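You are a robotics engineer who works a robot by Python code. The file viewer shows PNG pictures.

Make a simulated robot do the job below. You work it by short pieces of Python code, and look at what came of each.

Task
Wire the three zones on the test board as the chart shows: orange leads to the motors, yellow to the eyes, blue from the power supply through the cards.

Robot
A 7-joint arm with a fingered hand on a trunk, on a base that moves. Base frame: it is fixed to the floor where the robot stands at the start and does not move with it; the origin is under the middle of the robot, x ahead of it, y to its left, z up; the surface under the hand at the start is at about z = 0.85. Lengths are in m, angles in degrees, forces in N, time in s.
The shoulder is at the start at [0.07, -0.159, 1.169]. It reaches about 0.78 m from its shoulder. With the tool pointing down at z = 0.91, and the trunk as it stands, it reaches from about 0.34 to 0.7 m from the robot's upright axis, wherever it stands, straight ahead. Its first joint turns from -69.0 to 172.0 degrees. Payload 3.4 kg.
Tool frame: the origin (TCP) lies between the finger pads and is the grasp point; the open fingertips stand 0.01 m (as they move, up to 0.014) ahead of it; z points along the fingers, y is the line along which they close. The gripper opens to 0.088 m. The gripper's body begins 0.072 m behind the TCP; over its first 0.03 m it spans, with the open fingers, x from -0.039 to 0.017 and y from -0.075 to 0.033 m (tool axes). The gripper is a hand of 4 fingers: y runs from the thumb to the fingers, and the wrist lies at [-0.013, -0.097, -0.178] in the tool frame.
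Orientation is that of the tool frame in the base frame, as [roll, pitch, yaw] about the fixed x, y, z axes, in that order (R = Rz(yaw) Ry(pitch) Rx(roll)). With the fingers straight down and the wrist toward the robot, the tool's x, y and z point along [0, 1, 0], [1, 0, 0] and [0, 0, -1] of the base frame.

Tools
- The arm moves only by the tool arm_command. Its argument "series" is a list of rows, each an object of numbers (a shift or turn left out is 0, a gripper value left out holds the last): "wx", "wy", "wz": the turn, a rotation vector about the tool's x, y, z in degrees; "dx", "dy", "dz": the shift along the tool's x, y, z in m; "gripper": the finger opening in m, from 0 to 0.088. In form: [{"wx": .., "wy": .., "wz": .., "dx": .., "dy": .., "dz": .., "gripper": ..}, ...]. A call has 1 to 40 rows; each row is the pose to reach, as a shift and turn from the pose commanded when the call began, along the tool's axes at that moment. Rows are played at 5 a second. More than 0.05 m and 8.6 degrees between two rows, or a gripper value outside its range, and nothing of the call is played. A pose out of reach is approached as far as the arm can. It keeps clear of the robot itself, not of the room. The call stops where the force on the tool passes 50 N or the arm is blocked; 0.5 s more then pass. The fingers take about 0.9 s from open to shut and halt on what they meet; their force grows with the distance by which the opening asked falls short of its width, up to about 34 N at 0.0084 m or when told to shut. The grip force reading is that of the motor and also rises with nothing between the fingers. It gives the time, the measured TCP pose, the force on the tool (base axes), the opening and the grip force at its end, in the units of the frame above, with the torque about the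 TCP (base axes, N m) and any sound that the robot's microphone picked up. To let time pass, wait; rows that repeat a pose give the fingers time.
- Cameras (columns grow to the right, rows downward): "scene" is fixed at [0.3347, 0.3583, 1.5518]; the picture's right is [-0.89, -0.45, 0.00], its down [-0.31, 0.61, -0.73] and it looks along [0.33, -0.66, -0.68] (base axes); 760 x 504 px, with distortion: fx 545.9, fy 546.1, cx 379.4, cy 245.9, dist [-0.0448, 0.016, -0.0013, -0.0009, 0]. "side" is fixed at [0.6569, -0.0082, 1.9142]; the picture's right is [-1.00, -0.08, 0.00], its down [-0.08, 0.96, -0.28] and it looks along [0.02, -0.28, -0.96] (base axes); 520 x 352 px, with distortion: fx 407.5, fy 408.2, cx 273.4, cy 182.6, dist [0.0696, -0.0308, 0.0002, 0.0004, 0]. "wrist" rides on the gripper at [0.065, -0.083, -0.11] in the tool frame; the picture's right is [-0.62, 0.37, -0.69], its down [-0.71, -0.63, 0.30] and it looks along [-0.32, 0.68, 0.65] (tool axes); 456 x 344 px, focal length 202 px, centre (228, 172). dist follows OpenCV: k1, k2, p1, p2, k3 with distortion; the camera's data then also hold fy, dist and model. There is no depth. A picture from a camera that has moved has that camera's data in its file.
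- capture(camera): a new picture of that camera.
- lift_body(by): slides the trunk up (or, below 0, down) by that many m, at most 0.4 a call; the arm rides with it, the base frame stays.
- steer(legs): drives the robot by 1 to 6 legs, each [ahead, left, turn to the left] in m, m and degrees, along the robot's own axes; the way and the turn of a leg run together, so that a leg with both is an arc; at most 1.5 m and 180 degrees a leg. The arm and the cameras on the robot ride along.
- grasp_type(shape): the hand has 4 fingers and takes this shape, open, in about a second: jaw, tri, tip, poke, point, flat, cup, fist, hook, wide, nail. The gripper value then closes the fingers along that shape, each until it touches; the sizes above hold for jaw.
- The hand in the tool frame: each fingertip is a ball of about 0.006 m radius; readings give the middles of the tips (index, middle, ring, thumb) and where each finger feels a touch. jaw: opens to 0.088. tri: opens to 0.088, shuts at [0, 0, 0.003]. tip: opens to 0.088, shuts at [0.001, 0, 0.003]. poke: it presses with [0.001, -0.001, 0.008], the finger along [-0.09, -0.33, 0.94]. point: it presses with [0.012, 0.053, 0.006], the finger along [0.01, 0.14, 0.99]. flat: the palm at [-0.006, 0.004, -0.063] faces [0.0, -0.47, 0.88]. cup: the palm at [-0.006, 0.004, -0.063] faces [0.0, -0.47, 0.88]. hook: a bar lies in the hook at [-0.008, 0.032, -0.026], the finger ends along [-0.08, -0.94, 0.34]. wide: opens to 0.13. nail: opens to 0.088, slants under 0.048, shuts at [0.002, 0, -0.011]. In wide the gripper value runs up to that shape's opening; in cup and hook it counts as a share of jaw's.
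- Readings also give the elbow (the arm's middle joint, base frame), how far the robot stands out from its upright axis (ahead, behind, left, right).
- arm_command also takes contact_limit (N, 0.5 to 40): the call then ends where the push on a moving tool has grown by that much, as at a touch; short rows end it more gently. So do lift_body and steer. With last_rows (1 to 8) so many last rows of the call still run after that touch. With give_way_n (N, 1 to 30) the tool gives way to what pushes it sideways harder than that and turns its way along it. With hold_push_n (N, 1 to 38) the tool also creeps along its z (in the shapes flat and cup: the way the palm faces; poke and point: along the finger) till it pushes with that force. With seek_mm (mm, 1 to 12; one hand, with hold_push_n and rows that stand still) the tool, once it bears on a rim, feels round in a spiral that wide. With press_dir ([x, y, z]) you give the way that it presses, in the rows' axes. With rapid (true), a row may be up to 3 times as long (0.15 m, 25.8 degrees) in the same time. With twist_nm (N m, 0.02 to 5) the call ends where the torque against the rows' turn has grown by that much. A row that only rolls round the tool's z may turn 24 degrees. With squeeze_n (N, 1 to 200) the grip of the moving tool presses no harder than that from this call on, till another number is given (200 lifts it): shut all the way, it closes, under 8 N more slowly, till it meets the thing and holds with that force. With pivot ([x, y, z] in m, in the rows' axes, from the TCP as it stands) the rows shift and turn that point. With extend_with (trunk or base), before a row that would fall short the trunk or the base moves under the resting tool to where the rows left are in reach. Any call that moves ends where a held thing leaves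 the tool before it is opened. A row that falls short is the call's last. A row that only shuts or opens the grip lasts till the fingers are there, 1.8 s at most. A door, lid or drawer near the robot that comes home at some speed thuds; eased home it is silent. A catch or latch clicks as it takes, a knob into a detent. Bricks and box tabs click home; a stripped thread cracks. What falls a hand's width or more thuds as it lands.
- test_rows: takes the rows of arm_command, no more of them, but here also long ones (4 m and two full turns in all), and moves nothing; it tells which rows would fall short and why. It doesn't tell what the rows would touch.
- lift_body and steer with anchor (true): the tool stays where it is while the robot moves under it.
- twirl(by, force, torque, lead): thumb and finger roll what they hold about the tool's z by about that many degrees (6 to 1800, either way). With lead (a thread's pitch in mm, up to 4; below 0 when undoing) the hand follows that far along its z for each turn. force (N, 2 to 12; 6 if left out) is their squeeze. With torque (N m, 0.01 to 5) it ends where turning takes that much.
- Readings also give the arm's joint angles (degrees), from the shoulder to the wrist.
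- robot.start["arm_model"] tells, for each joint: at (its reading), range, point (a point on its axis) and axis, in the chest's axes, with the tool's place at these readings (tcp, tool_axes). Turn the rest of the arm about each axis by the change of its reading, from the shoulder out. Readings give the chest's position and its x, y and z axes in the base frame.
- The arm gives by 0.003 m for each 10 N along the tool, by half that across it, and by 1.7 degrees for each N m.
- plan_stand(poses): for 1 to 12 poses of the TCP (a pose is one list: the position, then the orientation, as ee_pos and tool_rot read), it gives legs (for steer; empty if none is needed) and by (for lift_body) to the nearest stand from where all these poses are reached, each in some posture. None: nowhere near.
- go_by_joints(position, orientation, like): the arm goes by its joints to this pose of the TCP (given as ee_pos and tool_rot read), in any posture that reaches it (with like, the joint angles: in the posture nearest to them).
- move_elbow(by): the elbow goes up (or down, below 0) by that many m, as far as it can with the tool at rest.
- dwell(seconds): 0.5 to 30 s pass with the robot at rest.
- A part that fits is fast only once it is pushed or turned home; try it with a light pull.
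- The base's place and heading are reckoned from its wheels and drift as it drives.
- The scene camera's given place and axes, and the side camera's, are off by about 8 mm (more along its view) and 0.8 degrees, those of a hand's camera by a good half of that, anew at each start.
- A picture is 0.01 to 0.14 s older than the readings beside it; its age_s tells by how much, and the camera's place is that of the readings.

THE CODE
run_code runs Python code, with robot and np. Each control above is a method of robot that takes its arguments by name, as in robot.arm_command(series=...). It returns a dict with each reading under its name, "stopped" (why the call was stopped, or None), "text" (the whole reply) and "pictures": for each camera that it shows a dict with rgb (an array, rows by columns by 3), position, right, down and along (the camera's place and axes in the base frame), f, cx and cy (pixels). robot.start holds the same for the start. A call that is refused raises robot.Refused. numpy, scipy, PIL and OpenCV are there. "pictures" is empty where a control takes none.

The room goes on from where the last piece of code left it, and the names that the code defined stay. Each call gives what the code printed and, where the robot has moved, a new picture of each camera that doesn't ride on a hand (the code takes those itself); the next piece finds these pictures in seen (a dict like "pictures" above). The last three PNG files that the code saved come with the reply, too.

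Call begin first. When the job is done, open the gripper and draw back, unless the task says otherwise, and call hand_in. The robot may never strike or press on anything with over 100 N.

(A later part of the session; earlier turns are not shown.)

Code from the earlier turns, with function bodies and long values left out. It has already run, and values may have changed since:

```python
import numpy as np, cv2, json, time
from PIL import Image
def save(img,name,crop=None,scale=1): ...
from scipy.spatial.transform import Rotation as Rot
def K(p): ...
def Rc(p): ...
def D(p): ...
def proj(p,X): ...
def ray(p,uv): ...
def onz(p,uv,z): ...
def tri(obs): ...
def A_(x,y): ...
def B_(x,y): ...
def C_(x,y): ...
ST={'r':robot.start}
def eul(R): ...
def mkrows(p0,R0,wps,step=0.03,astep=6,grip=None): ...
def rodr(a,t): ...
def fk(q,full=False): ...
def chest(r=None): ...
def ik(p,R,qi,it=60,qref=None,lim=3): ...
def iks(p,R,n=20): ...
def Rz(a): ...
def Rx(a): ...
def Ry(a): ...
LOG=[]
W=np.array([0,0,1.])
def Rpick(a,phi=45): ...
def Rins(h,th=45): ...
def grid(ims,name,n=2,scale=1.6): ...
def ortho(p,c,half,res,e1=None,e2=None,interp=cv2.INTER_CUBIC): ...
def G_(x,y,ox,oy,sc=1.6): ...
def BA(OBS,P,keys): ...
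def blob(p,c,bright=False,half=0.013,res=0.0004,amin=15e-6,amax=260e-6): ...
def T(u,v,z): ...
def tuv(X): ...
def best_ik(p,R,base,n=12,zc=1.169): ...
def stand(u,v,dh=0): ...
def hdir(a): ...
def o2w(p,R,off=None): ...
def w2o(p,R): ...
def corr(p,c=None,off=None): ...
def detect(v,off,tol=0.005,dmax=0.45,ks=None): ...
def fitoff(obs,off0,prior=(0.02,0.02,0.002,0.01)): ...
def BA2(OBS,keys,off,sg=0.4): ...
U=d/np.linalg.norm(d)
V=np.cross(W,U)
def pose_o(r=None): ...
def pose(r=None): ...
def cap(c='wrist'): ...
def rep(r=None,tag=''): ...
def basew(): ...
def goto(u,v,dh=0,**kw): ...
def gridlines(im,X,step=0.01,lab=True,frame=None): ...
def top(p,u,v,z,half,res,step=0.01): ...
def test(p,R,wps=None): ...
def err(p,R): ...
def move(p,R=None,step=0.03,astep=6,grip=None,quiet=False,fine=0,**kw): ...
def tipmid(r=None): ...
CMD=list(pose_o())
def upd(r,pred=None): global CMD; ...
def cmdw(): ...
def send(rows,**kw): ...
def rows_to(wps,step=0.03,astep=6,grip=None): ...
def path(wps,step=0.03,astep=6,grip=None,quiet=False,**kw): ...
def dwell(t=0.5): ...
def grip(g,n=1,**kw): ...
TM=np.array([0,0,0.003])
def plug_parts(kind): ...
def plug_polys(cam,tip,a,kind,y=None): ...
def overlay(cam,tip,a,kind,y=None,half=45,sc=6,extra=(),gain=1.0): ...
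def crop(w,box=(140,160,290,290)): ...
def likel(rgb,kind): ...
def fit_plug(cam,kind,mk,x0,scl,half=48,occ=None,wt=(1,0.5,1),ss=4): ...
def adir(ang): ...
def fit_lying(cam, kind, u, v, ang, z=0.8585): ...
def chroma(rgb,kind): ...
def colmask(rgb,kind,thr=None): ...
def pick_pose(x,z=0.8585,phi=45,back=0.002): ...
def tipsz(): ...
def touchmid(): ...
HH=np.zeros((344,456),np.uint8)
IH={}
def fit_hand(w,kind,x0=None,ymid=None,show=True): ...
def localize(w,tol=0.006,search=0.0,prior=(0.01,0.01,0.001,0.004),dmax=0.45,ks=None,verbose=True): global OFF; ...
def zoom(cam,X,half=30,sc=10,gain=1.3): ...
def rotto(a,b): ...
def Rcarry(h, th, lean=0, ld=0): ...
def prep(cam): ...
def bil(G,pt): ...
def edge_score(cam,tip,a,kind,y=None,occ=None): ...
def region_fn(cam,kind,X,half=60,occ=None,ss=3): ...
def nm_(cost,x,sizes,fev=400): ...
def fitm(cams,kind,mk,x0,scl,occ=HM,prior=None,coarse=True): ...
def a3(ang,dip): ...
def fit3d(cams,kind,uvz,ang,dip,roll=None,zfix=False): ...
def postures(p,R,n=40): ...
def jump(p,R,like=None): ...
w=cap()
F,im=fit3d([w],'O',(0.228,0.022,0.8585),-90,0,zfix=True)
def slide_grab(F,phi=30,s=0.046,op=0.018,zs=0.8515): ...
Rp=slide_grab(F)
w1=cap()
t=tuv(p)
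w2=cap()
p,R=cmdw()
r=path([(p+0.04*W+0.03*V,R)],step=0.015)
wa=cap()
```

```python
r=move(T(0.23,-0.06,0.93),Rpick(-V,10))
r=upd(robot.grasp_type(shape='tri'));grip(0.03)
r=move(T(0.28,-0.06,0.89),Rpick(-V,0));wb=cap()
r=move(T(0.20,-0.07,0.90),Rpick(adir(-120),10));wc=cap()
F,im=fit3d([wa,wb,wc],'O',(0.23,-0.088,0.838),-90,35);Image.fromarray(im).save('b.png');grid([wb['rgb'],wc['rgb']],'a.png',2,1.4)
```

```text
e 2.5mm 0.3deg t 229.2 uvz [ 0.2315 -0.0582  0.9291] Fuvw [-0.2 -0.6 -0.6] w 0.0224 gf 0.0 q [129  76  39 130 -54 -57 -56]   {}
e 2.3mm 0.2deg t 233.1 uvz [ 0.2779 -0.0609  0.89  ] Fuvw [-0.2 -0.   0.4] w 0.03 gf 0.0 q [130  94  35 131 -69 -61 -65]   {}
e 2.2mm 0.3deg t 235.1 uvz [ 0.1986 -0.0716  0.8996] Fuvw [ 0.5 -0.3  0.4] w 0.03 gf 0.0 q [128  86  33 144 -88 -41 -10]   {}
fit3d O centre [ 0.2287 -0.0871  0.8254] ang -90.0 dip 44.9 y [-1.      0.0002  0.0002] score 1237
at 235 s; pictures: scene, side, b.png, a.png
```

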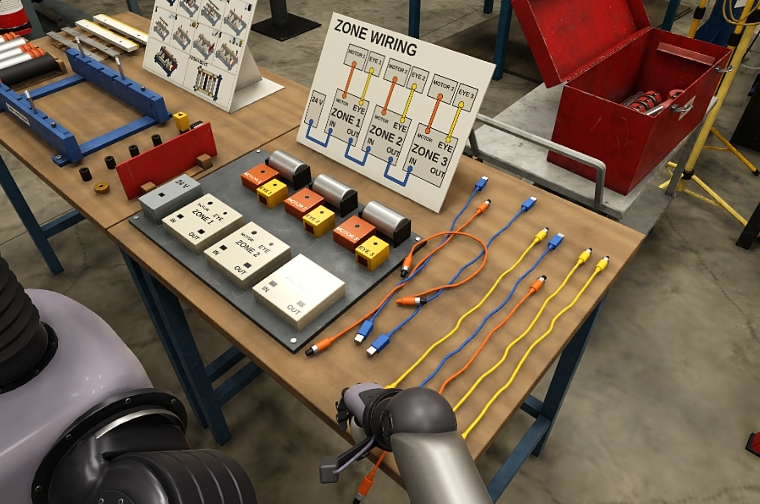

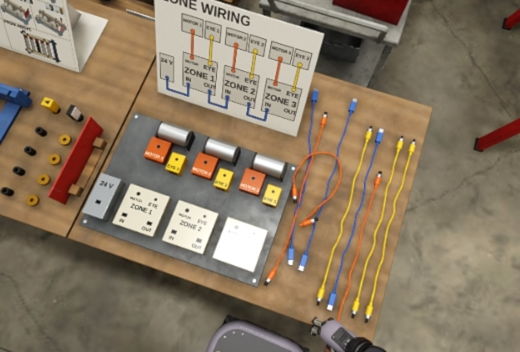

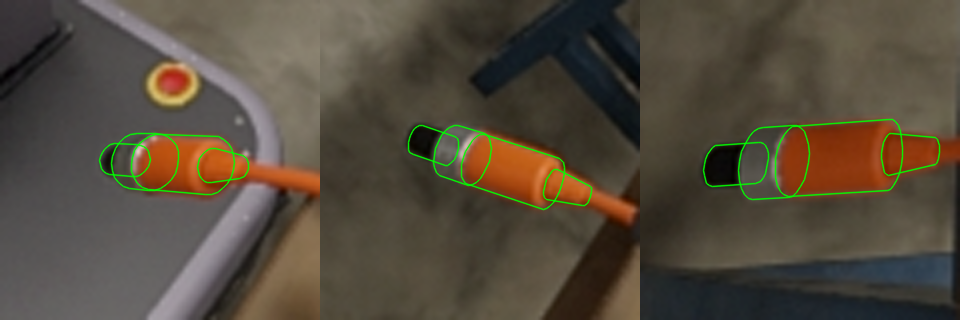

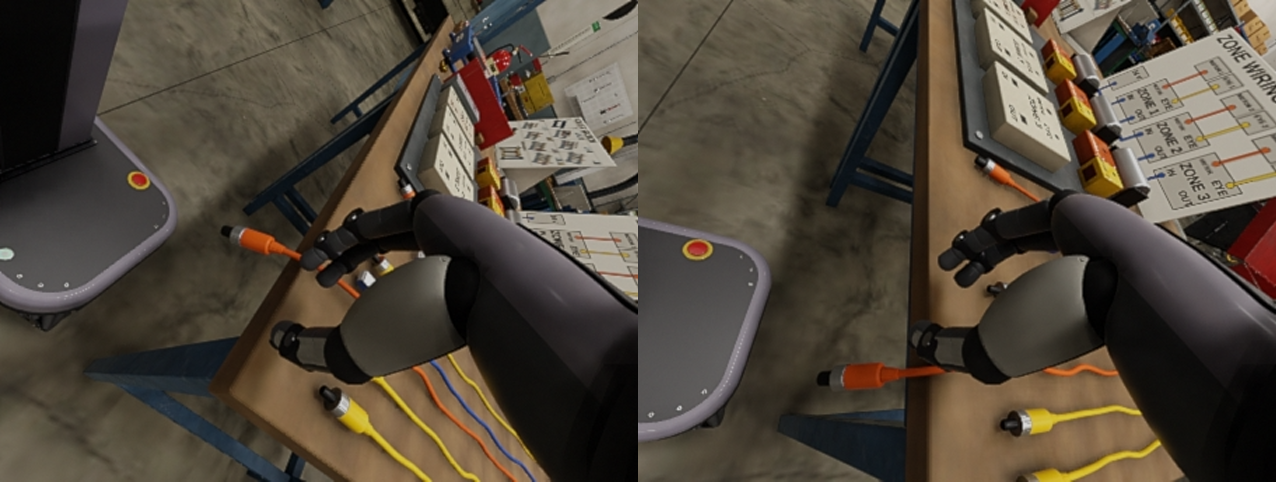

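```python
def Rgrasp(a,y,th):
    a=a/np.linalg.norm(a);y=y-a*(a@y);y=y/np.linalg.norm(y);n=np.cross(y,a);t=np.radians(th)
    z=a*np.cos(t)-n*np.sin(t);return np.array([np.cross(y,z),y,z]).T
Rg=Rgrasp(F['a'],-U,40);print(Rg.T@F['a'])
TM3=np.array([0,0,0.003]);g=F['c']-Rg@TM3
r=move(g-0.04*Rg[:,2],Rg,grip=0.028)
r=move(g,Rg,step=0.005,contact_limit=2.5);w0=cap()
ims=[crop(w0)]
for sq in (6,12,20):
    r=grip(0.0,3,squeeze_n=sq);rep(r);print(r['fingertips']);w=cap();ims.append(crop(w))
grid(ims,'a.png',4,2.6)
```

```text
[ 0.6428 -0.      0.766 ]
e 1.4mm 0.3deg t 236.8 uvz [ 0.2285 -0.0844  0.869 ] Fuvw [0.1 0.  0. ] w 0.0285 gf 0.1 q [123  81  32 135 -69 -47 -56]   {}
e 0.9mm 0.4deg t 239.1 uvz [ 0.2294 -0.0872  0.828 ] Fuvw [-0.3 -0.2 -0.2] w 0.0285 gf 0.0 q [116  76  30 132 -70 -38 -60]   {}
 t 241.0 uvz [ 0.2295 -0.0874  0.8278] Fuvw [-0.8  0.3  0. ] w 0.0084 gf 4.5 q [116  76  29 132 -70 -38 -60]   {'mean force': [-0.03, -0.01, 0.11], 'touch': [[0.0052, 0.0027, 0.0056], [-0.0064, 0.005, 0.0028], None, [-0.0005, -0.0076, 0.0029]]}
[[0.0068, 0.0062, 0.0032], [-0.0076, 0.0088, 0.0035], [-0.0211, -0.0058, -0.0513], [0.0014, -0.0133, 0.0019]]
 t 242.1 uvz [ 0.2295 -0.0874  0.8278] Fuvw [0.2 0.1 0.5] w 0.0063 gf 11.7 q [116  76  29 132 -70 -38 -60]   {'mean force': [0.12, -0.09, -0.11], 'touch': [[0.004, 0.0021, 0.005], [-0.0072, 0.0058, 0.0032], None, [-0.0008, -0.007, 0.0028]]}
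[[0.0069, 0.0034, 0.003], [-0.008, 0.0097, 0.0041], [-0.0212, -0.004, -0.0555], [0.0013, -0.011, 0.0015]]
 t 243.5 uvz [ 0.2295 -0.0874  0.8279] Fuvw [0.2 0.2 0.7] w 0.0 gf 15.2 q [116  76  29 132 -70 -38 -60] STOP: stopped in row 3: the held thing left the tool; the commanded pose is now the measured one {'mean force': [-0.1, 0.0, 0.13], 'stopped in row 3': 'the held thing left the tool; the commanded pose is now the measured one'}
[[0.0067, 0.0027, 0.0037], [-0.0074, 0.0015, 0.0038], [-0.0202, -0.0059, -0.0467], [0.0009, -0.0044, 0.0036]]
at 244 s; pictures: scene, side, a.png
```

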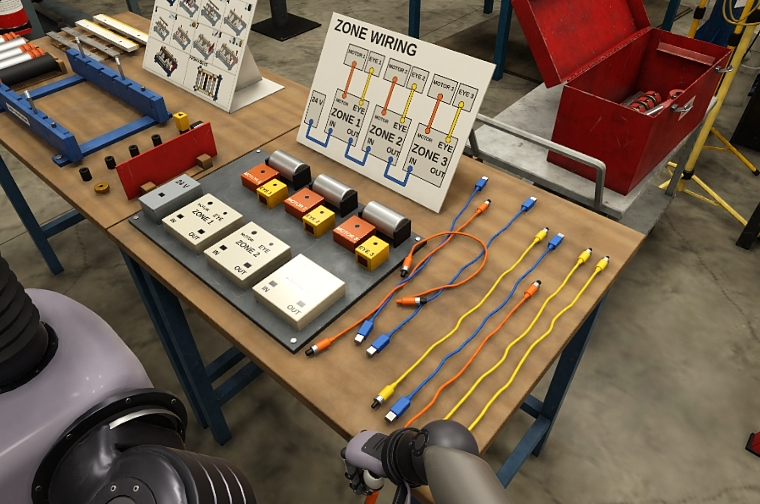

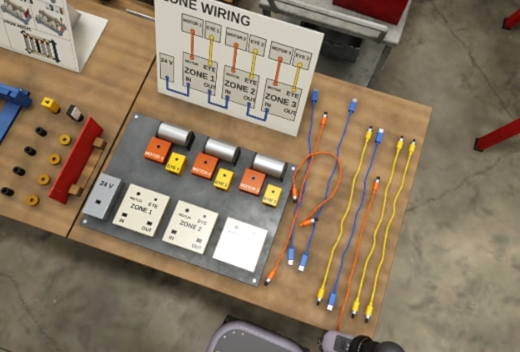

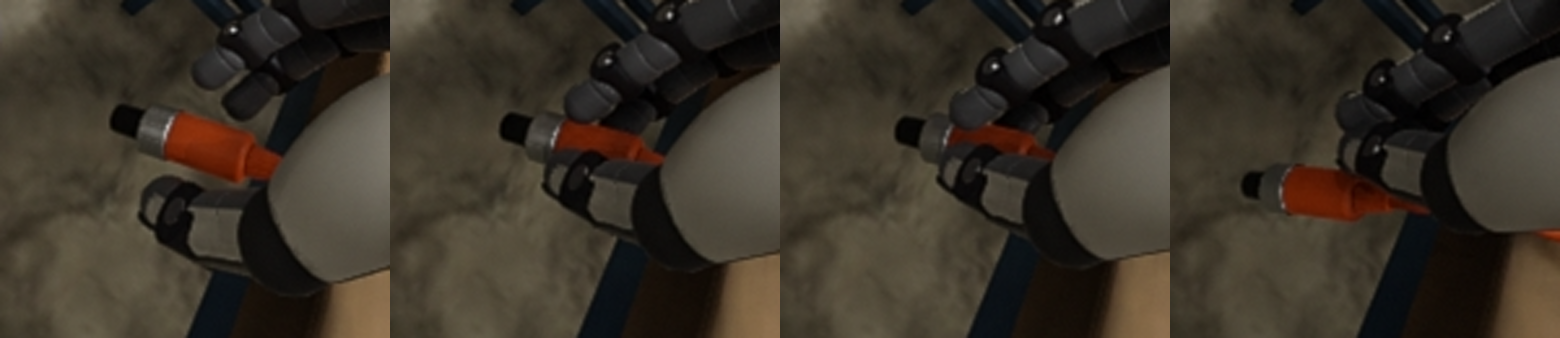

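```python
grip(0.03,1,squeeze_n=8);p,R=cmdw();r=path([(p-0.05*R[:,2]+0.015*V,R)],step=0.015);dwell(1);wa=cap()
r=move(T(0.275,-0.06,0.885),Rpick(-V,5));wb=cap()
r=move(T(0.205,-0.065,0.885),Rpick(adir(-110),15));wc=cap()
F,im=fit3d([wa,wb,wc],'O',(0.228,-0.082,0.82),-90,55);Image.fromarray(im).save('b.png')
```

```text
t 247.0 uvz [ 0.2291 -0.0695  0.8804] Fuvw [ 0.   0.9 -0.1] w 0.0305 gf 0.0 q [125  79  33 133 -65 -48 -57]   {}
e 2.6mm 0.3deg t 249.8 uvz [ 0.2756 -0.06    0.8875] Fuvw [ 0.4  0.3 -0.2] w 0.0305 gf 0.1 q [129  87  33 127 -62 -59 -66]   {}
e 3.2mm 0.2deg t 251.2 uvz [ 0.2081 -0.0648  0.8854] Fuvw [-0.7 -0.1  0.4] w 0.0305 gf 0.0 q [126  76  31 133 -64 -39 -36]   {}
fit3d O centre [ 0.236  -0.0918  0.8055] ang -94.7 dip 58.8 y [-0.9991  0.0218  0.0361] score 1095
at 251 s; pictures: scene, side, b.png
```

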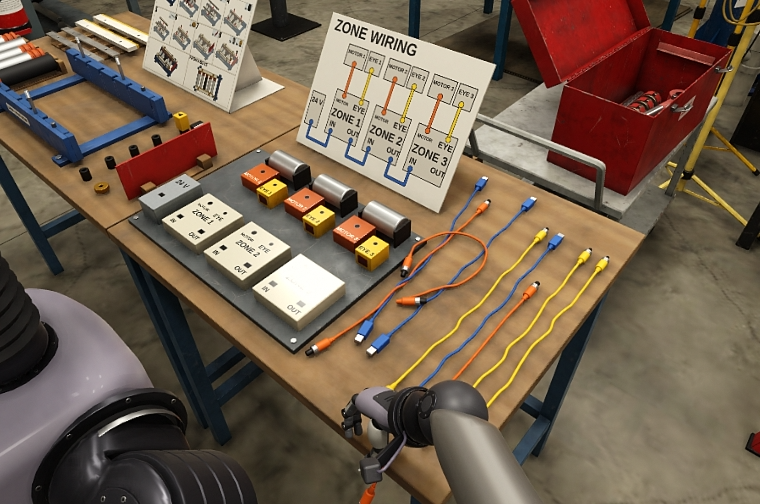

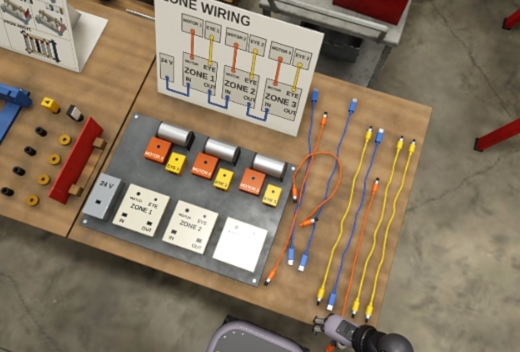

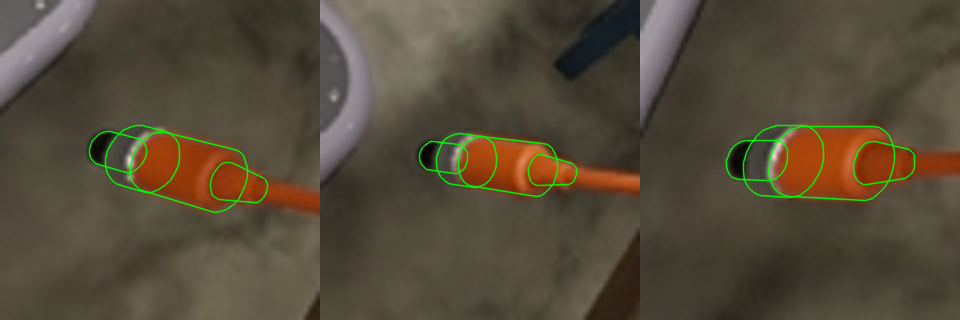

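```python
r=move(T(0.24,-0.04,0.90),Rpick(-V,0))
goto(0.06,-0.45)
r=move(T(0.27,-0.085,0.87),Rpick(-V,-15));wb=cap()
r=move(T(0.205,-0.09,0.86),Rpick(adir(-110),-10));wc=cap()
F,im=fit3d([wb,wc],'O',tuv(F['c']),-94,59);Image.fromarray(im).save('b.png')
Rg=Rgrasp(F['a'],-U,50);g=F['c']-Rg@np.array([0,0,0.000])
r=move(g-0.04*Rg[:,2],Rg,grip=0.028)
r=move(g,Rg,step=0.005,contact_limit=2.5);w0=cap()
ims=[crop(w0)]
r=grip(0.009,3,squeeze_n=7);rep(r);print(r['fingertips']);w=cap();ims.append(crop(w))
for i in range(2):
    r=dwell(4);rep(r);print(r['fingertips']);w=cap();ims.append(crop(w))
grid(ims,'a.png',4,2.6)
```

```text
e 2.5mm 0.4deg t 252.7 uvz [ 0.2379 -0.0397  0.8985] Fuvw [ 0.6  0.  -0.8] w 0.0305 gf 0.1 q [128  79  34 130 -63 -48 -61]   {}
base [ 0.0617 -0.4508  0.    ] -107.20558934595911 None
e 3.4mm 0.1deg t 255.5 uvz [ 0.2696 -0.0827  0.8724] Fuvw [0.7 0.7 0.1] w 0.0305 gf 0.1 q [127  86  32 124 -67 -43 -79]   {}
e 4.2mm 0.1deg t 257.2 uvz [ 0.2057 -0.0868  0.8626] Fuvw [-0.4 -0.1 -0.2] w 0.0305 gf 0.1 q [ 123   72   29  134 -103  -24  -17]   {}
fit3d O centre [ 0.2354 -0.0903  0.8017] ang -95.0 dip 58.2 y [-0.9972  0.0748  0.0082] score 1005
e 2.8mm 0.2deg t 258.7 uvz [ 0.2355 -0.1049  0.8381] Fuvw [-0.7  0.2 -0.4] w 0.0285 gf 0.0 q [124  84  24 130 -77 -26 -73]   {}
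e 4.1mm 0.2deg t 260.9 uvz [ 0.2361 -0.0921  0.798 ] Fuvw [-0.5  0.2 -0.4] w 0.0285 gf 0.0 q [110  74  29 122 -64 -16 -86]   {}
 t 262.5 uvz [ 0.2361 -0.0922  0.7978] Fuvw [-0.1 -0.1  0.2] w 0.0112 gf 5.1 q [110  74  29 122 -64 -16 -86]   {'mean force': [-0.07, -0.04, 0.2], 'touch': [[0.0066, 0.0074, 0.0021], [-0.0064, 0.0077, 0.0003], None, [0.001, -0.0065, 0.0021]]}
[[0.0082, 0.0122, 0.0033], [-0.0071, 0.0113, 0.0026], [-0.0205, -0.006, -0.0523], [-0.0001, -0.0112, 0.0024]]
 t 266.5 uvz [ 0.2361 -0.0922  0.7978] Fuvw [-0.2 -0.9  0.5] w 0.0107 gf 4.7 q [110  74  29 122 -64 -16 -86]   {'mean force': [0.01, 0.02, -0.15], 'touch': [[0.0073, 0.0068, 0.0019], [-0.0062, 0.0068, 0.0004], None, [0.0016, -0.007, 0.0017]]}
[[0.0079, 0.0109, 0.0041], [-0.0071, 0.0113, 0.0026], [-0.0209, -0.0049, -0.0536], [-0.0001, -0.0112, 0.0024]]
 t 270.5 uvz [ 0.2361 -0.0922  0.7978] Fuvw [-0.8 -0.3 -0.1] w 0.01 gf 3.6 q [110  74  29 122 -64 -16 -86]   {'mean force': [-0.11, 0.05, 0.06], 'touch': [[0.0056, 0.0053, 0.0036], [-0.0057, 0.0063, -0.0008], None, [0.0001, -0.0074, 0.0021]]}
[[0.007, 0.0101, 0.0033], [-0.0071, 0.0113, 0.0026], [-0.0216, -0.0049, -0.0529], [-0.0008, -0.0118, 0.001]]
at 271 s; pictures: scene, side, b.png, a.png
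```

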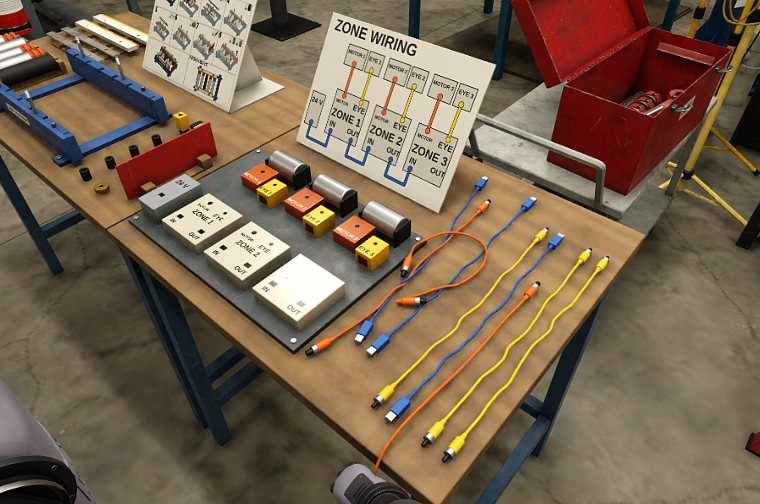

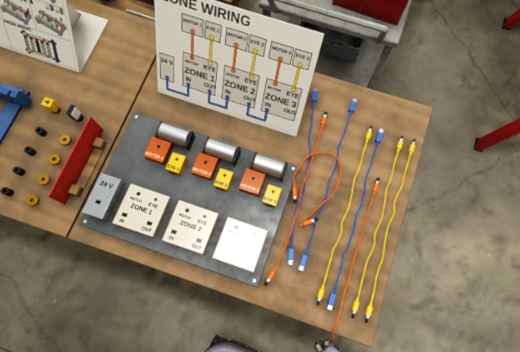

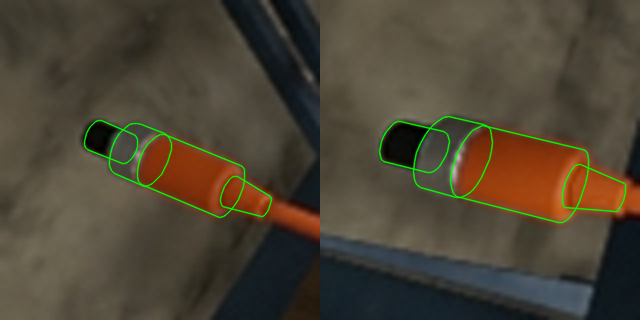

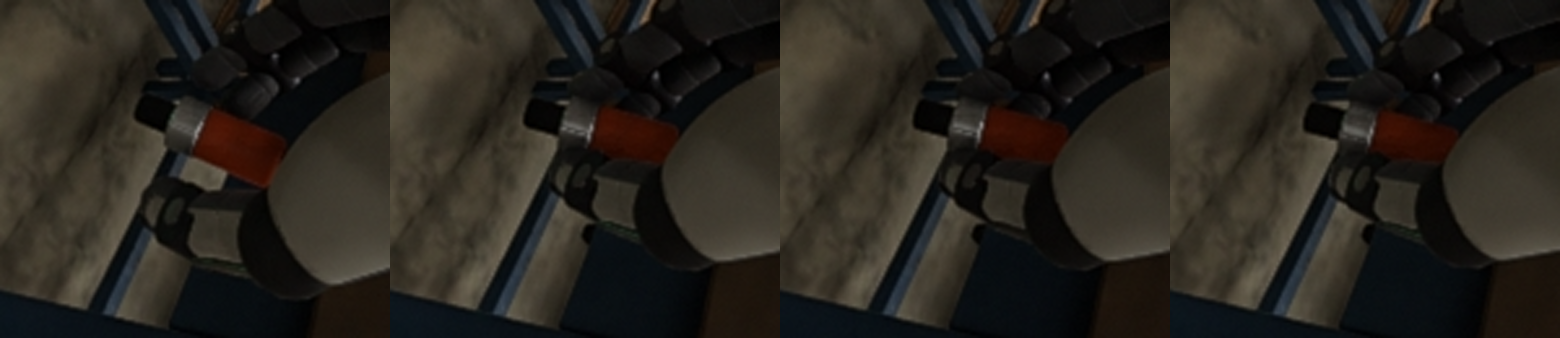

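```python
def fit_hand(w,kind,x0=None,ymid=None,psi=0,show=True,coarse=True):
    p,R=w['tool']
    if ymid is None:
        t=ST['r'].get('touch') or [None]*4;fs=[q[1] for q in t[:2] if q]
        ymid=(np.mean(fs)+t[3][1])/2 if fs and t[3] else tipmid()[1]
    def loc(x):
        a=np.array([np.sin(np.radians(x[2])),np.tan(np.radians(psi)),np.cos(np.radians(x[2]))]);a/=np.linalg.norm(a);return np.array([x[0],ymid,x[1]])+a*0.025,a
    def mk(x):
        t,a=loc(x);return p+R@t,R@a,R[:,1]
    x0=IH.get('x',[0.0015,0.0045,45]) if x0 is None else x0
    x,sc=fitm([w],kind,mk,x0,[0.003,0.003,10],occ=HH,coarse=coarse)
    t,a=loc(x);IH.update(x=x,tip=t,a=a,kind=kind)
    d=np.array([0,ymid,0.003])-t;off_=d-a*(d@a)
    print('inhand',x,'tip',t,'score',round(sc),'grasp at s=%.1f off=%.1f'%(-d@a*1000,(off_@np.cross([0,1,0],a))*1000))
    return overlay(w,*mk(x)[:2],kind,R[:,1],half=40,sc=4,gain=1.5)
ims=[fit_hand(w,'O',[-0.002,-0.004,35])]
p,R=cmdw()
r=path([(T(0.236,-0.11,0.86),R),(T(0.236,-0.06,0.93),R)],step=0.01);print(r['fingertips']);w=cap();ims.append(fit_hand(w,'O'))
r=move(T(0.23,0.04,0.98),Rins(V,30),step=0.012);print(r['fingertips']);w=cap();ims.append(fit_hand(w,'O'))
r=dwell(10);rep(r);print(r['fingertips']);w=cap();ims.append(fit_hand(w,'O'))
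grid(ims,'a.png',4,1.2)
```

```text
inhand [ 0.0007 -0.0113 54.9309] tip [ 0.0212 -0.0008  0.0031] score 291 grasp at s=17.4 off=-12.1
 t 274.3 uvz [ 0.2321 -0.0599  0.9299] Fuvw [ 0.3 -0.  -0.1] w 0.01 gf 4.5 q [137  80  30 128 -64 -39 -69]   {'touch': [[0.0071, 0.0066, 0.0028], [-0.0063, 0.0071, 0.0004], None, [0.0009, -0.0069, 0.0022]]}
[[0.007, 0.0101, 0.0033], [-0.0071, 0.0113, 0.0026], [-0.0216, -0.0049, -0.0529], [-0.0011, -0.0106, 0.0021]]
inhand [-0.0057 -0.004  44.7429] tip [ 0.0119 -0.      0.0138] score 401 grasp at s=16.0 off=-0.8
e 1.4mm 0.1deg t 278.0 uvz [0.2303 0.0413 0.9805] Fuvw [-0.5 -0.1 -0.6] w 0.01 gf 3.2 q [130  65  41 113 -52 -32 -81]   {'touch': [[0.0069, 0.0064, 0.0032], [-0.0069, 0.0065, 0.0006], None, [0.001, -0.0076, 0.0006]]}
[[0.0084, 0.0096, 0.0033], [-0.0071, 0.0113, 0.0026], [-0.0211, -0.0048, -0.0519], [-0.0011, -0.0106, 0.0021]]
inhand [-0.0035 -0.0095 39.1028] tip [ 0.0123 -0.0006  0.0099] score 403 grasp at s=13.1 off=-5.2
 t 288.0 uvz [0.2304 0.0413 0.9805] Fuvw [ 0.1 -0.4  0.5] w 0.01 gf 3.3 q [130  65  41 113 -52 -32 -81]   {'mean force': [-0.04, -0.04, -0.28], 'touch': [[0.0071, 0.0065, 0.003], [-0.0062, 0.0066, -0.0006], None, [0.0017, -0.0073, 0.0011]]}
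[[0.0084, 0.0096, 0.0033], [-0.0071, 0.0113, 0.0026], [-0.021, -0.0043, -0.0508], [-0.0007, -0.0112, 0.0019]]
inhand [-0.0036 -0.0095 40.4662] tip [ 0.0127 -0.0004  0.0095] score 402 grasp at s=13.2 off=-5.4
at 288 s; pictures: scene, side, a.png
```

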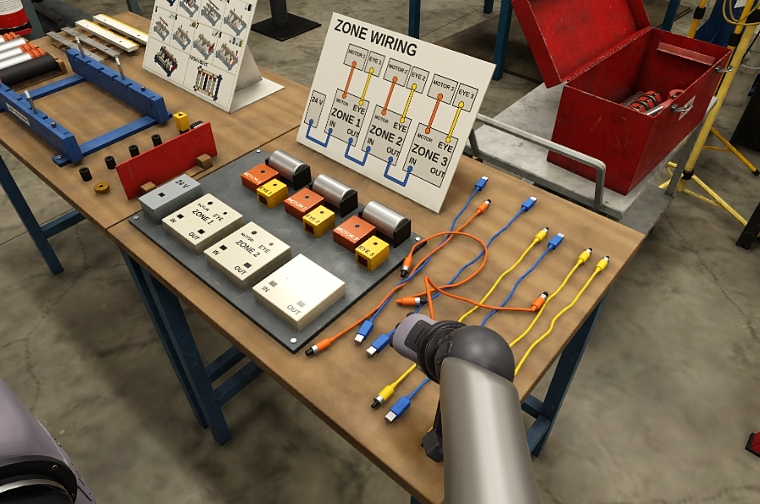

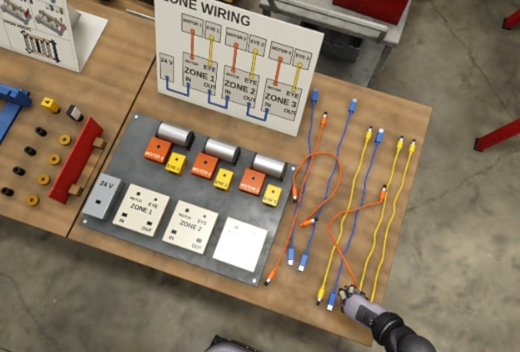

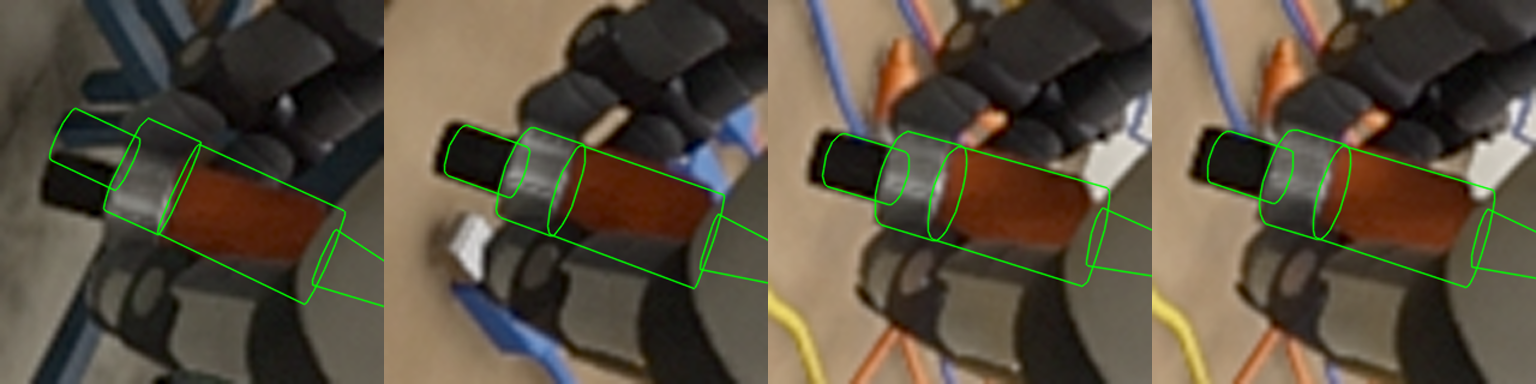

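```python
r=path([(T(0.232,-0.06,0.94),Rins(V,25)),(T(0.232,-0.10,0.88),Rins(V,15)),(T(0.232,-0.10,0.815),Rins(V,10))],step=0.012)
ims=[]
for g_,sq in ((0.0,6),(0.0,9)):
    r=grip(g_,3,squeeze_n=sq);rep(r);r=dwell(6);rep(r);print(r['fingertips']);w=cap();ims.append((255*(crop(w)/255.)**0.6).astype(np.uint8))
grid(ims,'a.png',4,3)
DIM=dict(t=0.010,c=0.018,b=0.040,rb=0.0068,rc=0.007,rt=0.004)
def plug_parts(kind):
    if kind=='B': return [('tip',0,0.0105,(0.00585,0.004)),('body',0.0105,0.0405,(0.007,0.0055)),('sr',0.0405,0.0505,(0.004,0.0026))]
    rt=DIM['rt'] if kind=='O' else DIM['rt']-0.001
    return [('tip',0,DIM['t'],rt),('collar',DIM['t'],DIM['c'],DIM['rc']),('body',DIM['c'],DIM['b'],DIM['rb']),('sr',DIM['b'],DIM['b']+0.01,(0.004,0.0026))]
for i,v in enumerate(LOG):
    if v['cam']=='wrist' and i>38: print(i,np.round(tuv(corr(v)['tool'][0]),3),end='; ')
```

```text
t 293.1 uvz [ 0.234  -0.1012  0.8146] Fuvw [ 0.2 -1.2  0. ] w 0.0099 gf 3.0 q [117  70  27 123 -63 -25 -77]   {'touch': [[0.0061, 0.0065, 0.0027], [-0.0063, 0.0069, -0.0003], None, [0.0019, -0.0063, 0.002]]}
 t 294.0 uvz [ 0.2341 -0.1013  0.8145] Fuvw [-0.6  0.7 -0.4] w 0.0094 gf 4.6 q [117  70  27 123 -63 -25 -77]   {'mean force': [0.4, 0.02, 0.01], 'touch': [[0.0067, 0.0063, 0.0034], [-0.0063, 0.0061, -0.0006], None, [0.0021, -0.0071, 0.0013]]}
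 t 300.1 uvz [ 0.2341 -0.1014  0.8145] Fuvw [-1.3 -0.3 -0.6] w 0.0093 gf 3.9 q [117  70  27 123 -63 -25 -77]   {'mean force': [-0.11, 0.07, -0.17], 'touch': [[0.0072, 0.0063, 0.0025], [-0.0053, 0.0061, -0.0005], None, [0.0022, -0.0068, 0.0016]]}
[[0.0065, 0.0096, 0.0044], [-0.0074, 0.0094, 0.003], [-0.0211, -0.0048, -0.053], [-0.0007, -0.0112, 0.0019]]
 t 301.1 uvz [ 0.2341 -0.1013  0.8145] Fuvw [ 0.3  0.3 -0.8] w 0.006 gf 6.0 q [117  70  27 123 -63 -25 -77]   {'mean force': [-0.15, 0.28, -0.17], 'touch': [[0.007, 0.0063, 0.0037], [-0.0059, 0.0069, -0.001], None, [0.0003, -0.0062, 0.0021]]}
 t 307.1 uvz [ 0.2341 -0.1013  0.8145] Fuvw [ 0.8 -0.  -0.1] w 0.0045 gf 6.4 q [117  70  27 123 -63 -25 -77]   {'mean force': [0.14, 0.02, -0.12], 'touch': [[0.0083, 0.0055, 0.0037], [-0.0063, 0.0073, -0.0017], None, [0.001, -0.0059, 0.0026]]}
[[0.008, 0.0099, 0.004], [-0.0078, 0.0078, 0.0033], [-0.0217, -0.0039, -0.055], [-0.0008, -0.0102, 0.0032]]
40 [0.119 0.131 0.979]; 41 [0.12  0.131 0.981]; 42 [0.12  0.131 0.981]; 43 [0.12  0.131 0.979]; 45 [0.202 0.2   1.019]; 48 [0.138 0.199 1.103]; 50 [0.079 0.198 1.2  ]; 52 [0.045 0.174 1.288]; 56 [0.114 0.201 0.928]; 57 [0.104 0.214 0.929]; 58 [0.051 0.213 0.95 ]; 59 [0.03  0.244 0.873]; 60 [0.031 0.244 0.874]; 61 [0.032 0.243 0.88 ]; 62 [0.049 0.224 0.919]; 63 [0.08  0.251 0.929]; 64 [0.03  0.253 0.87 ]; 65 [0.029 0.254 0.869]; 66 [0.033 0.254 0.882]; 67 [0.1   0.084 0.948]; 68 [0.234 0.073 0.91 ]; 69 [0.231 0.045 0.862]; 70 [ 0.23  -0.066  0.864]; 71 [ 0.231 -0.037  0.901]; 72 [ 0.278 -0.061  0.89 ]; 73 [ 0.199 -0.072  0.9  ]; 74 [ 0.229 -0.087  0.828]; 75 [ 0.229 -0.087  0.828]; 76 [ 0.229 -0.087  0.828]; 77 [ 0.229 -0.087  0.828]; 78 [ 0.229 -0.069  0.88 ]; 79 [ 0.276 -0.06   0.888]; 80 [ 0.208 -0.065  0.885]; 81 [ 0.27  -0.083  0.872];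 82 [ 0.206 -0.087  0.863]; 83 [ 0.236 -0.092  0.798]; 84 [ 0.236 -0.092  0.798]; 85 [ 0.236 -0.092  0.798]; 86 [ 0.236 -0.092  0.798]; 87 [ 0.232 -0.06   0.93 ]; 88 [0.23  0.041 0.981]; 89 [0.23  0.041 0.981]; 90 [ 0.234 -0.101  0.815]; 91 [ 0.234 -0.101  0.815];
at 307 s; pictures: scene, side, a.png
```

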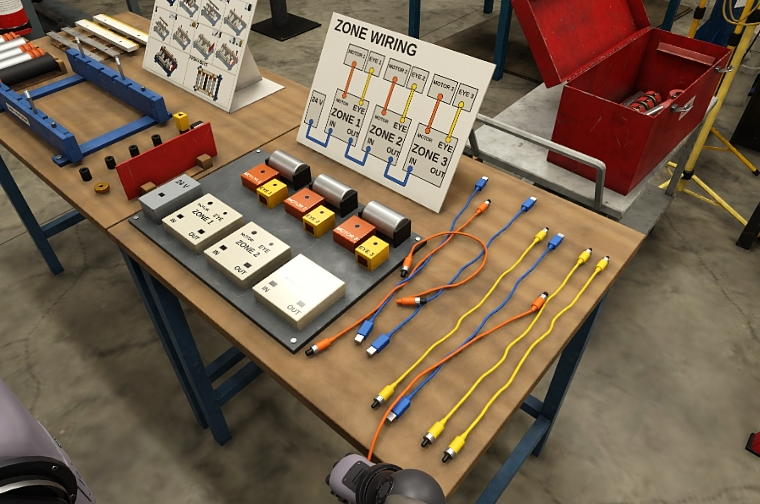

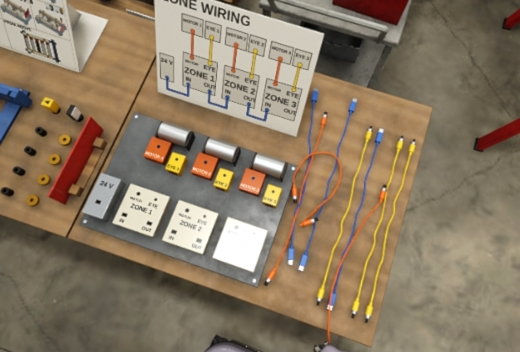

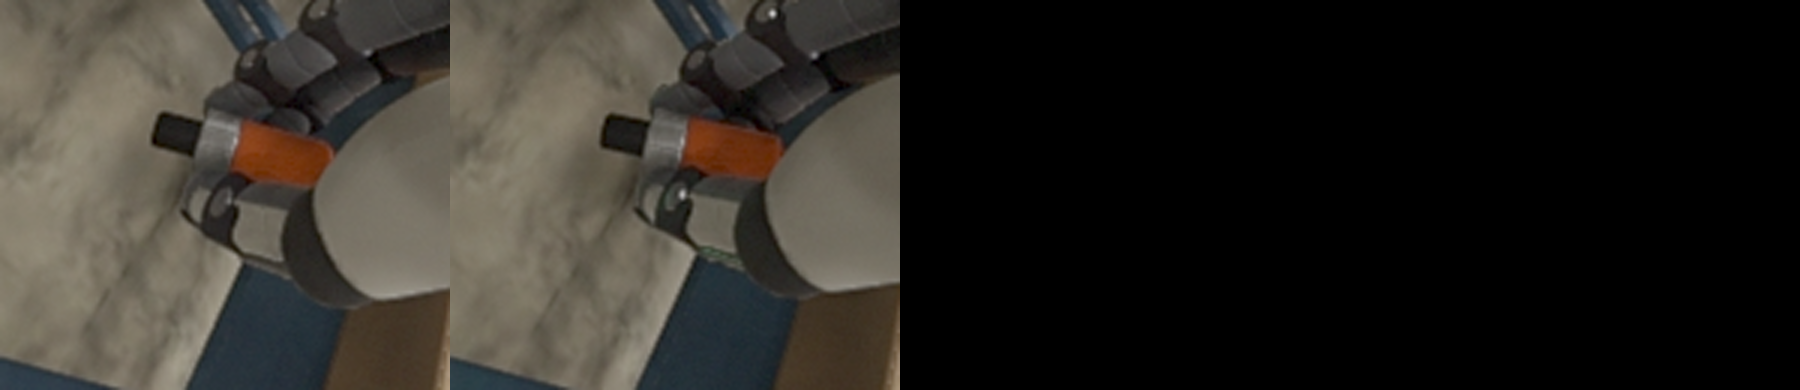

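```python
grip(0.03,1,squeeze_n=7);p,R=cmdw();r=path([(p-0.04*R[:,2],R)],step=0.015);dwell(1)
sets=[([62,63],(0.0289,0.2482,0.8635),-63.8,9.2),([81,82],(0.2354,-0.0903,0.8017),-95,58.2),([71,72,73],(0.2287,-0.0871,0.8254),-90,44.9)]
for ids,c0,an,dp in sets:
    cams=[corr(LOG[i]) for i in ids];a0=a3(an,dp);e1=np.cross(adir(an),W);e2=np.cross(a0,e1);c0=T(*c0)
    def mk(x):
        DIM.update(t=x[5],c=x[6],b=x[7],rb=x[8],rc=x[9],rt=x[10])
        a=a0+e1*np.tan(np.radians(x[3]))+e2*np.tan(np.radians(x[4]));a/=np.linalg.norm(a)
        return c0+x[:3]+a*0.025,a,None
    x=np.array([0,0,0,0,0,0.010,0.018,0.040,0.0068,0.007,0.004])
    for it in range(3): x,sc=fitm(cams,'O',mk,x,[0.002]*3+[3,3]+[0.002]*3+[0.001]*3,coarse=False)
    print(x[:5],x[5:]*1000,sc)
DIM=dict(t=0.010,c=0.018,b=0.040,rb=0.0068,rc=0.007,rt=0.004)
w=corr(LOG[90]);p,R=w['tool'];Image.fromarray(zoom(w,p+R@np.array([0.002,0,0.003]),30,14,1.7)).save('a.png')
```

```text
t 309.3 uvz [ 0.2314 -0.1084  0.8544] Fuvw [-0.4 -0.4  0.1] w 0.0311 gf 0.0 q [130  76  22 128 -68 -33 -70]   {}
[-0.0002  0.0001 -0.0006 -0.2277  0.8797] [10.4899 18.44   40.0493  6.892   7.385   4.1688] 1171.405835274196
[ 0.     -0.0001 -0.0001  0.1129  0.2824] [10.1841 19.0526 40.7456  6.6419  7.4327  4.0472] 1056.1502289265454
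[0.     0.0002 0.     0.1272 0.5126] [10.1854 18.8252 40.0515  6.8028  7.3114  4.0525] 1276.013953268147
zoom origin 182 182 scale 14
at 310 s; pictures: scene, side, a.png
```

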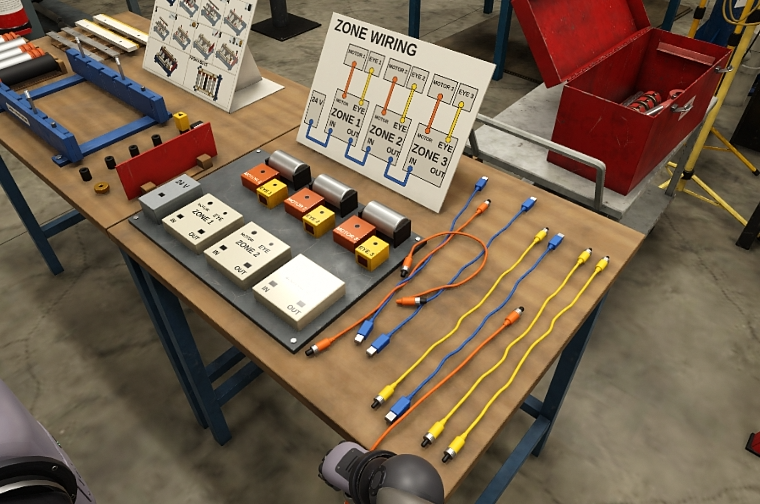

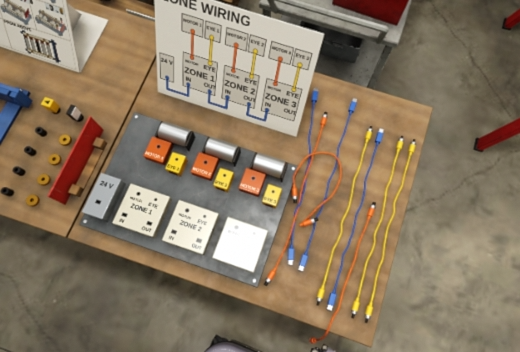

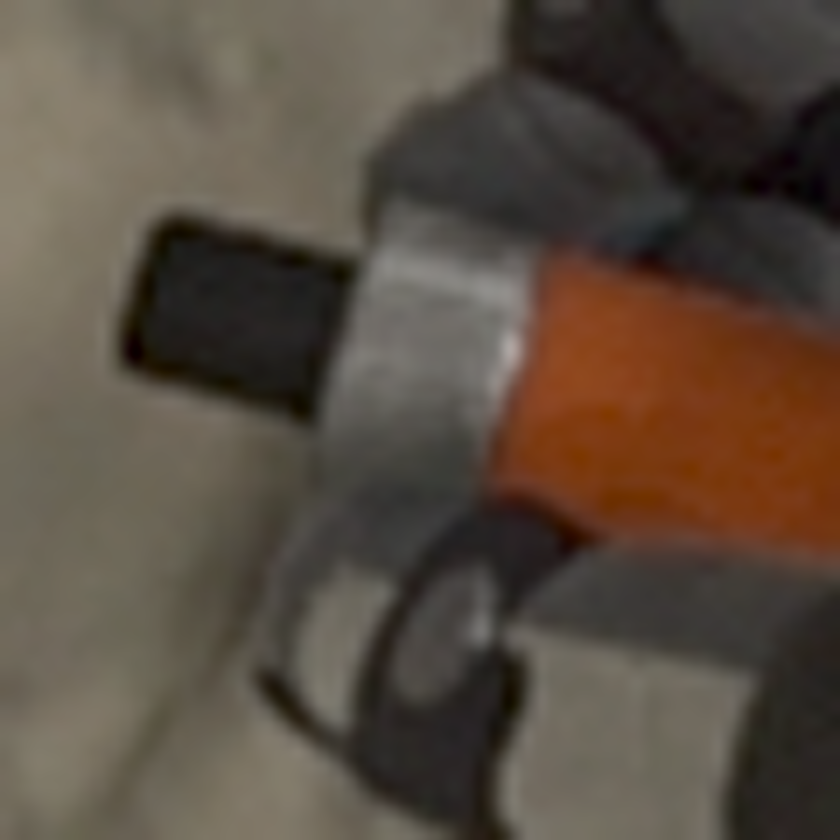

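```python
DIM=dict(t=0.0102,c=0.0186,b=0.0402,rb=0.0068,rc=0.0073,rt=0.00405)
w=cap()
r=move(T(0.26,-0.13,0.83),Rins(V,25));wb=cap()
grid([w['rgb'],wb['rgb']],'a.png',2,1.5)
```

```text
e 2.4mm 0.3deg t 314.5 uvz [ 0.262  -0.1289  0.8309] Fuvw [ 0.1 -0.4  0.8] w 0.0311 gf 0.0 q [128 108  23 134 -90 -40 -82]   {}
at 315 s; pictures: scene, side, a.png
```

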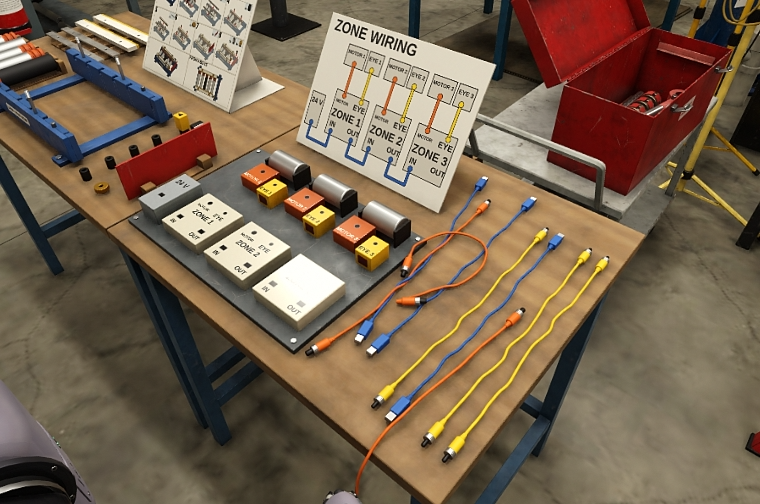

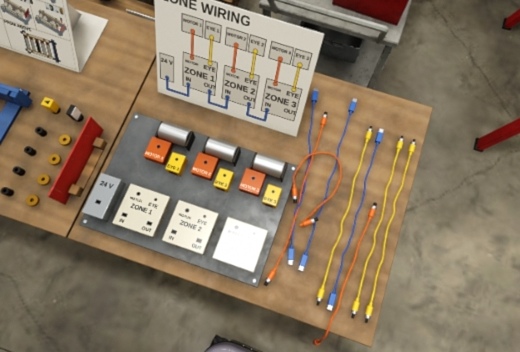

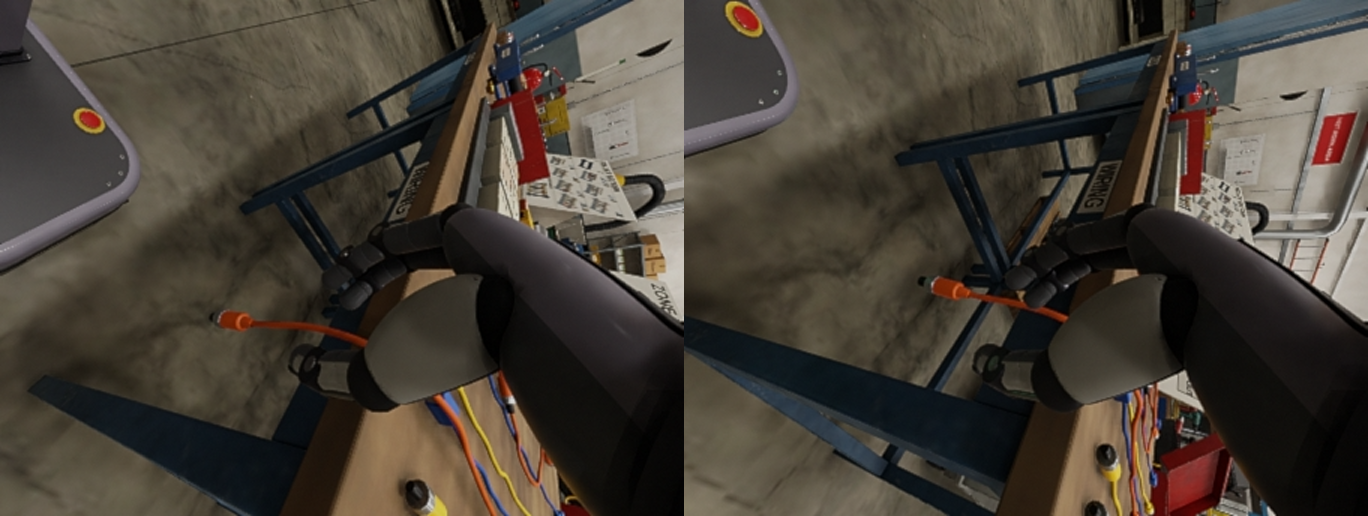

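```python
def nudge(p,R,n=2,tol=0.0009,gain=0.7,**kw):
    global CMD
    for i in range(n):
        pm,Rm=pose();e=np.linalg.norm(p-pm)
        if e<tol or e>0.012: break
        d=Rm.T@(p-pm)*gain;wv=Rot.from_matrix(Rm.T@R).as_rotvec(degrees=True)*gain
        r=upd(robot.arm_command(series=[dict(dx=d[0],dy=d[1],dz=d[2],wx=wv[0],wy=wv[1],wz=wv[2])],**kw))
        if r['stopped']: break
    pm,Rm=pose();CMD=list(w2o(pm+(p-pm)*(0.4 if np.linalg.norm(p-pm)<0.003 else 0),Rm))
    return np.linalg.norm(p-pm)
def angdip(a):
    t=np.array([U,V,W])@a;return np.degrees(np.arctan2(t[1],t[0])),-np.degrees(np.arcsin(t[2]/np.linalg.norm(t)))
def refit(cams,F):
    an,dp=angdip(F['a']);return fit3d(cams,F['kind'],tuv(F['c']),an,dp)
c0,_=tri([(w,(229/1.5,319/1.5)),(wb,(258/1.5,286/1.5))]);s0,_=tri([(w,(258/1.5,323/1.5)),(wb,(288/1.5,296/1.5))]);print(tuv(c0),tuv(s0))
a=(c0-s0)/np.linalg.norm(c0-s0);F,im=refit([w,wb],dict(c=c0,a=a,kind='O'))
def view_hang(F,y=-U,th=50,yaw=35):
    Rg=Rgrasp(F['a'],y,th);vs=[]
    R2=Rot.from_rotvec(F['a']*np.radians(yaw)).as_matrix()@Rg
    for R_ in (R2,Rg):
        r=move(F['c']-R_@np.array([0.012,0,0.045]),R_,grip=0.028,quiet=True)
        if r['stopped'] or err(F['c']-R_@np.array([0.012,0,0.045]),R_)[0]>0.008: rep(r,'VIEW')
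        vs.append(cap())
    return refit(vs,F)
F,im=view_hang(F);Image.fromarray(im).save('b.png')
```

```text
[ 0.2077 -0.0897  0.7265] [ 0.2047 -0.0788  0.7502]
fit3d O centre [ 0.2079 -0.0904  0.7295] ang -119.7 dip 81.8 y [-0.9634 -0.2485  0.1003] score 421
VIEW t 317.0 uvz [ 0.2108 -0.1114  0.7828] Fuvw [ 0.1  0.2 -0.3] w 0.029 gf 0.1 q [ 143  146   -8  138 -164  -44  -47]   {'out of reach, approached as far as the arm can': 'row 6 (row 6: joint 2, 5 at its end (1 is at the shoulder); short by 0.007 m and 3.0 degrees)'}
fit3d O centre [ 0.2092 -0.0916  0.7309] ang -120.1 dip 82.4 y [-0.8684  0.4958  0.0008] score 1202
at 319 s; pictures: scene, side, b.png
```

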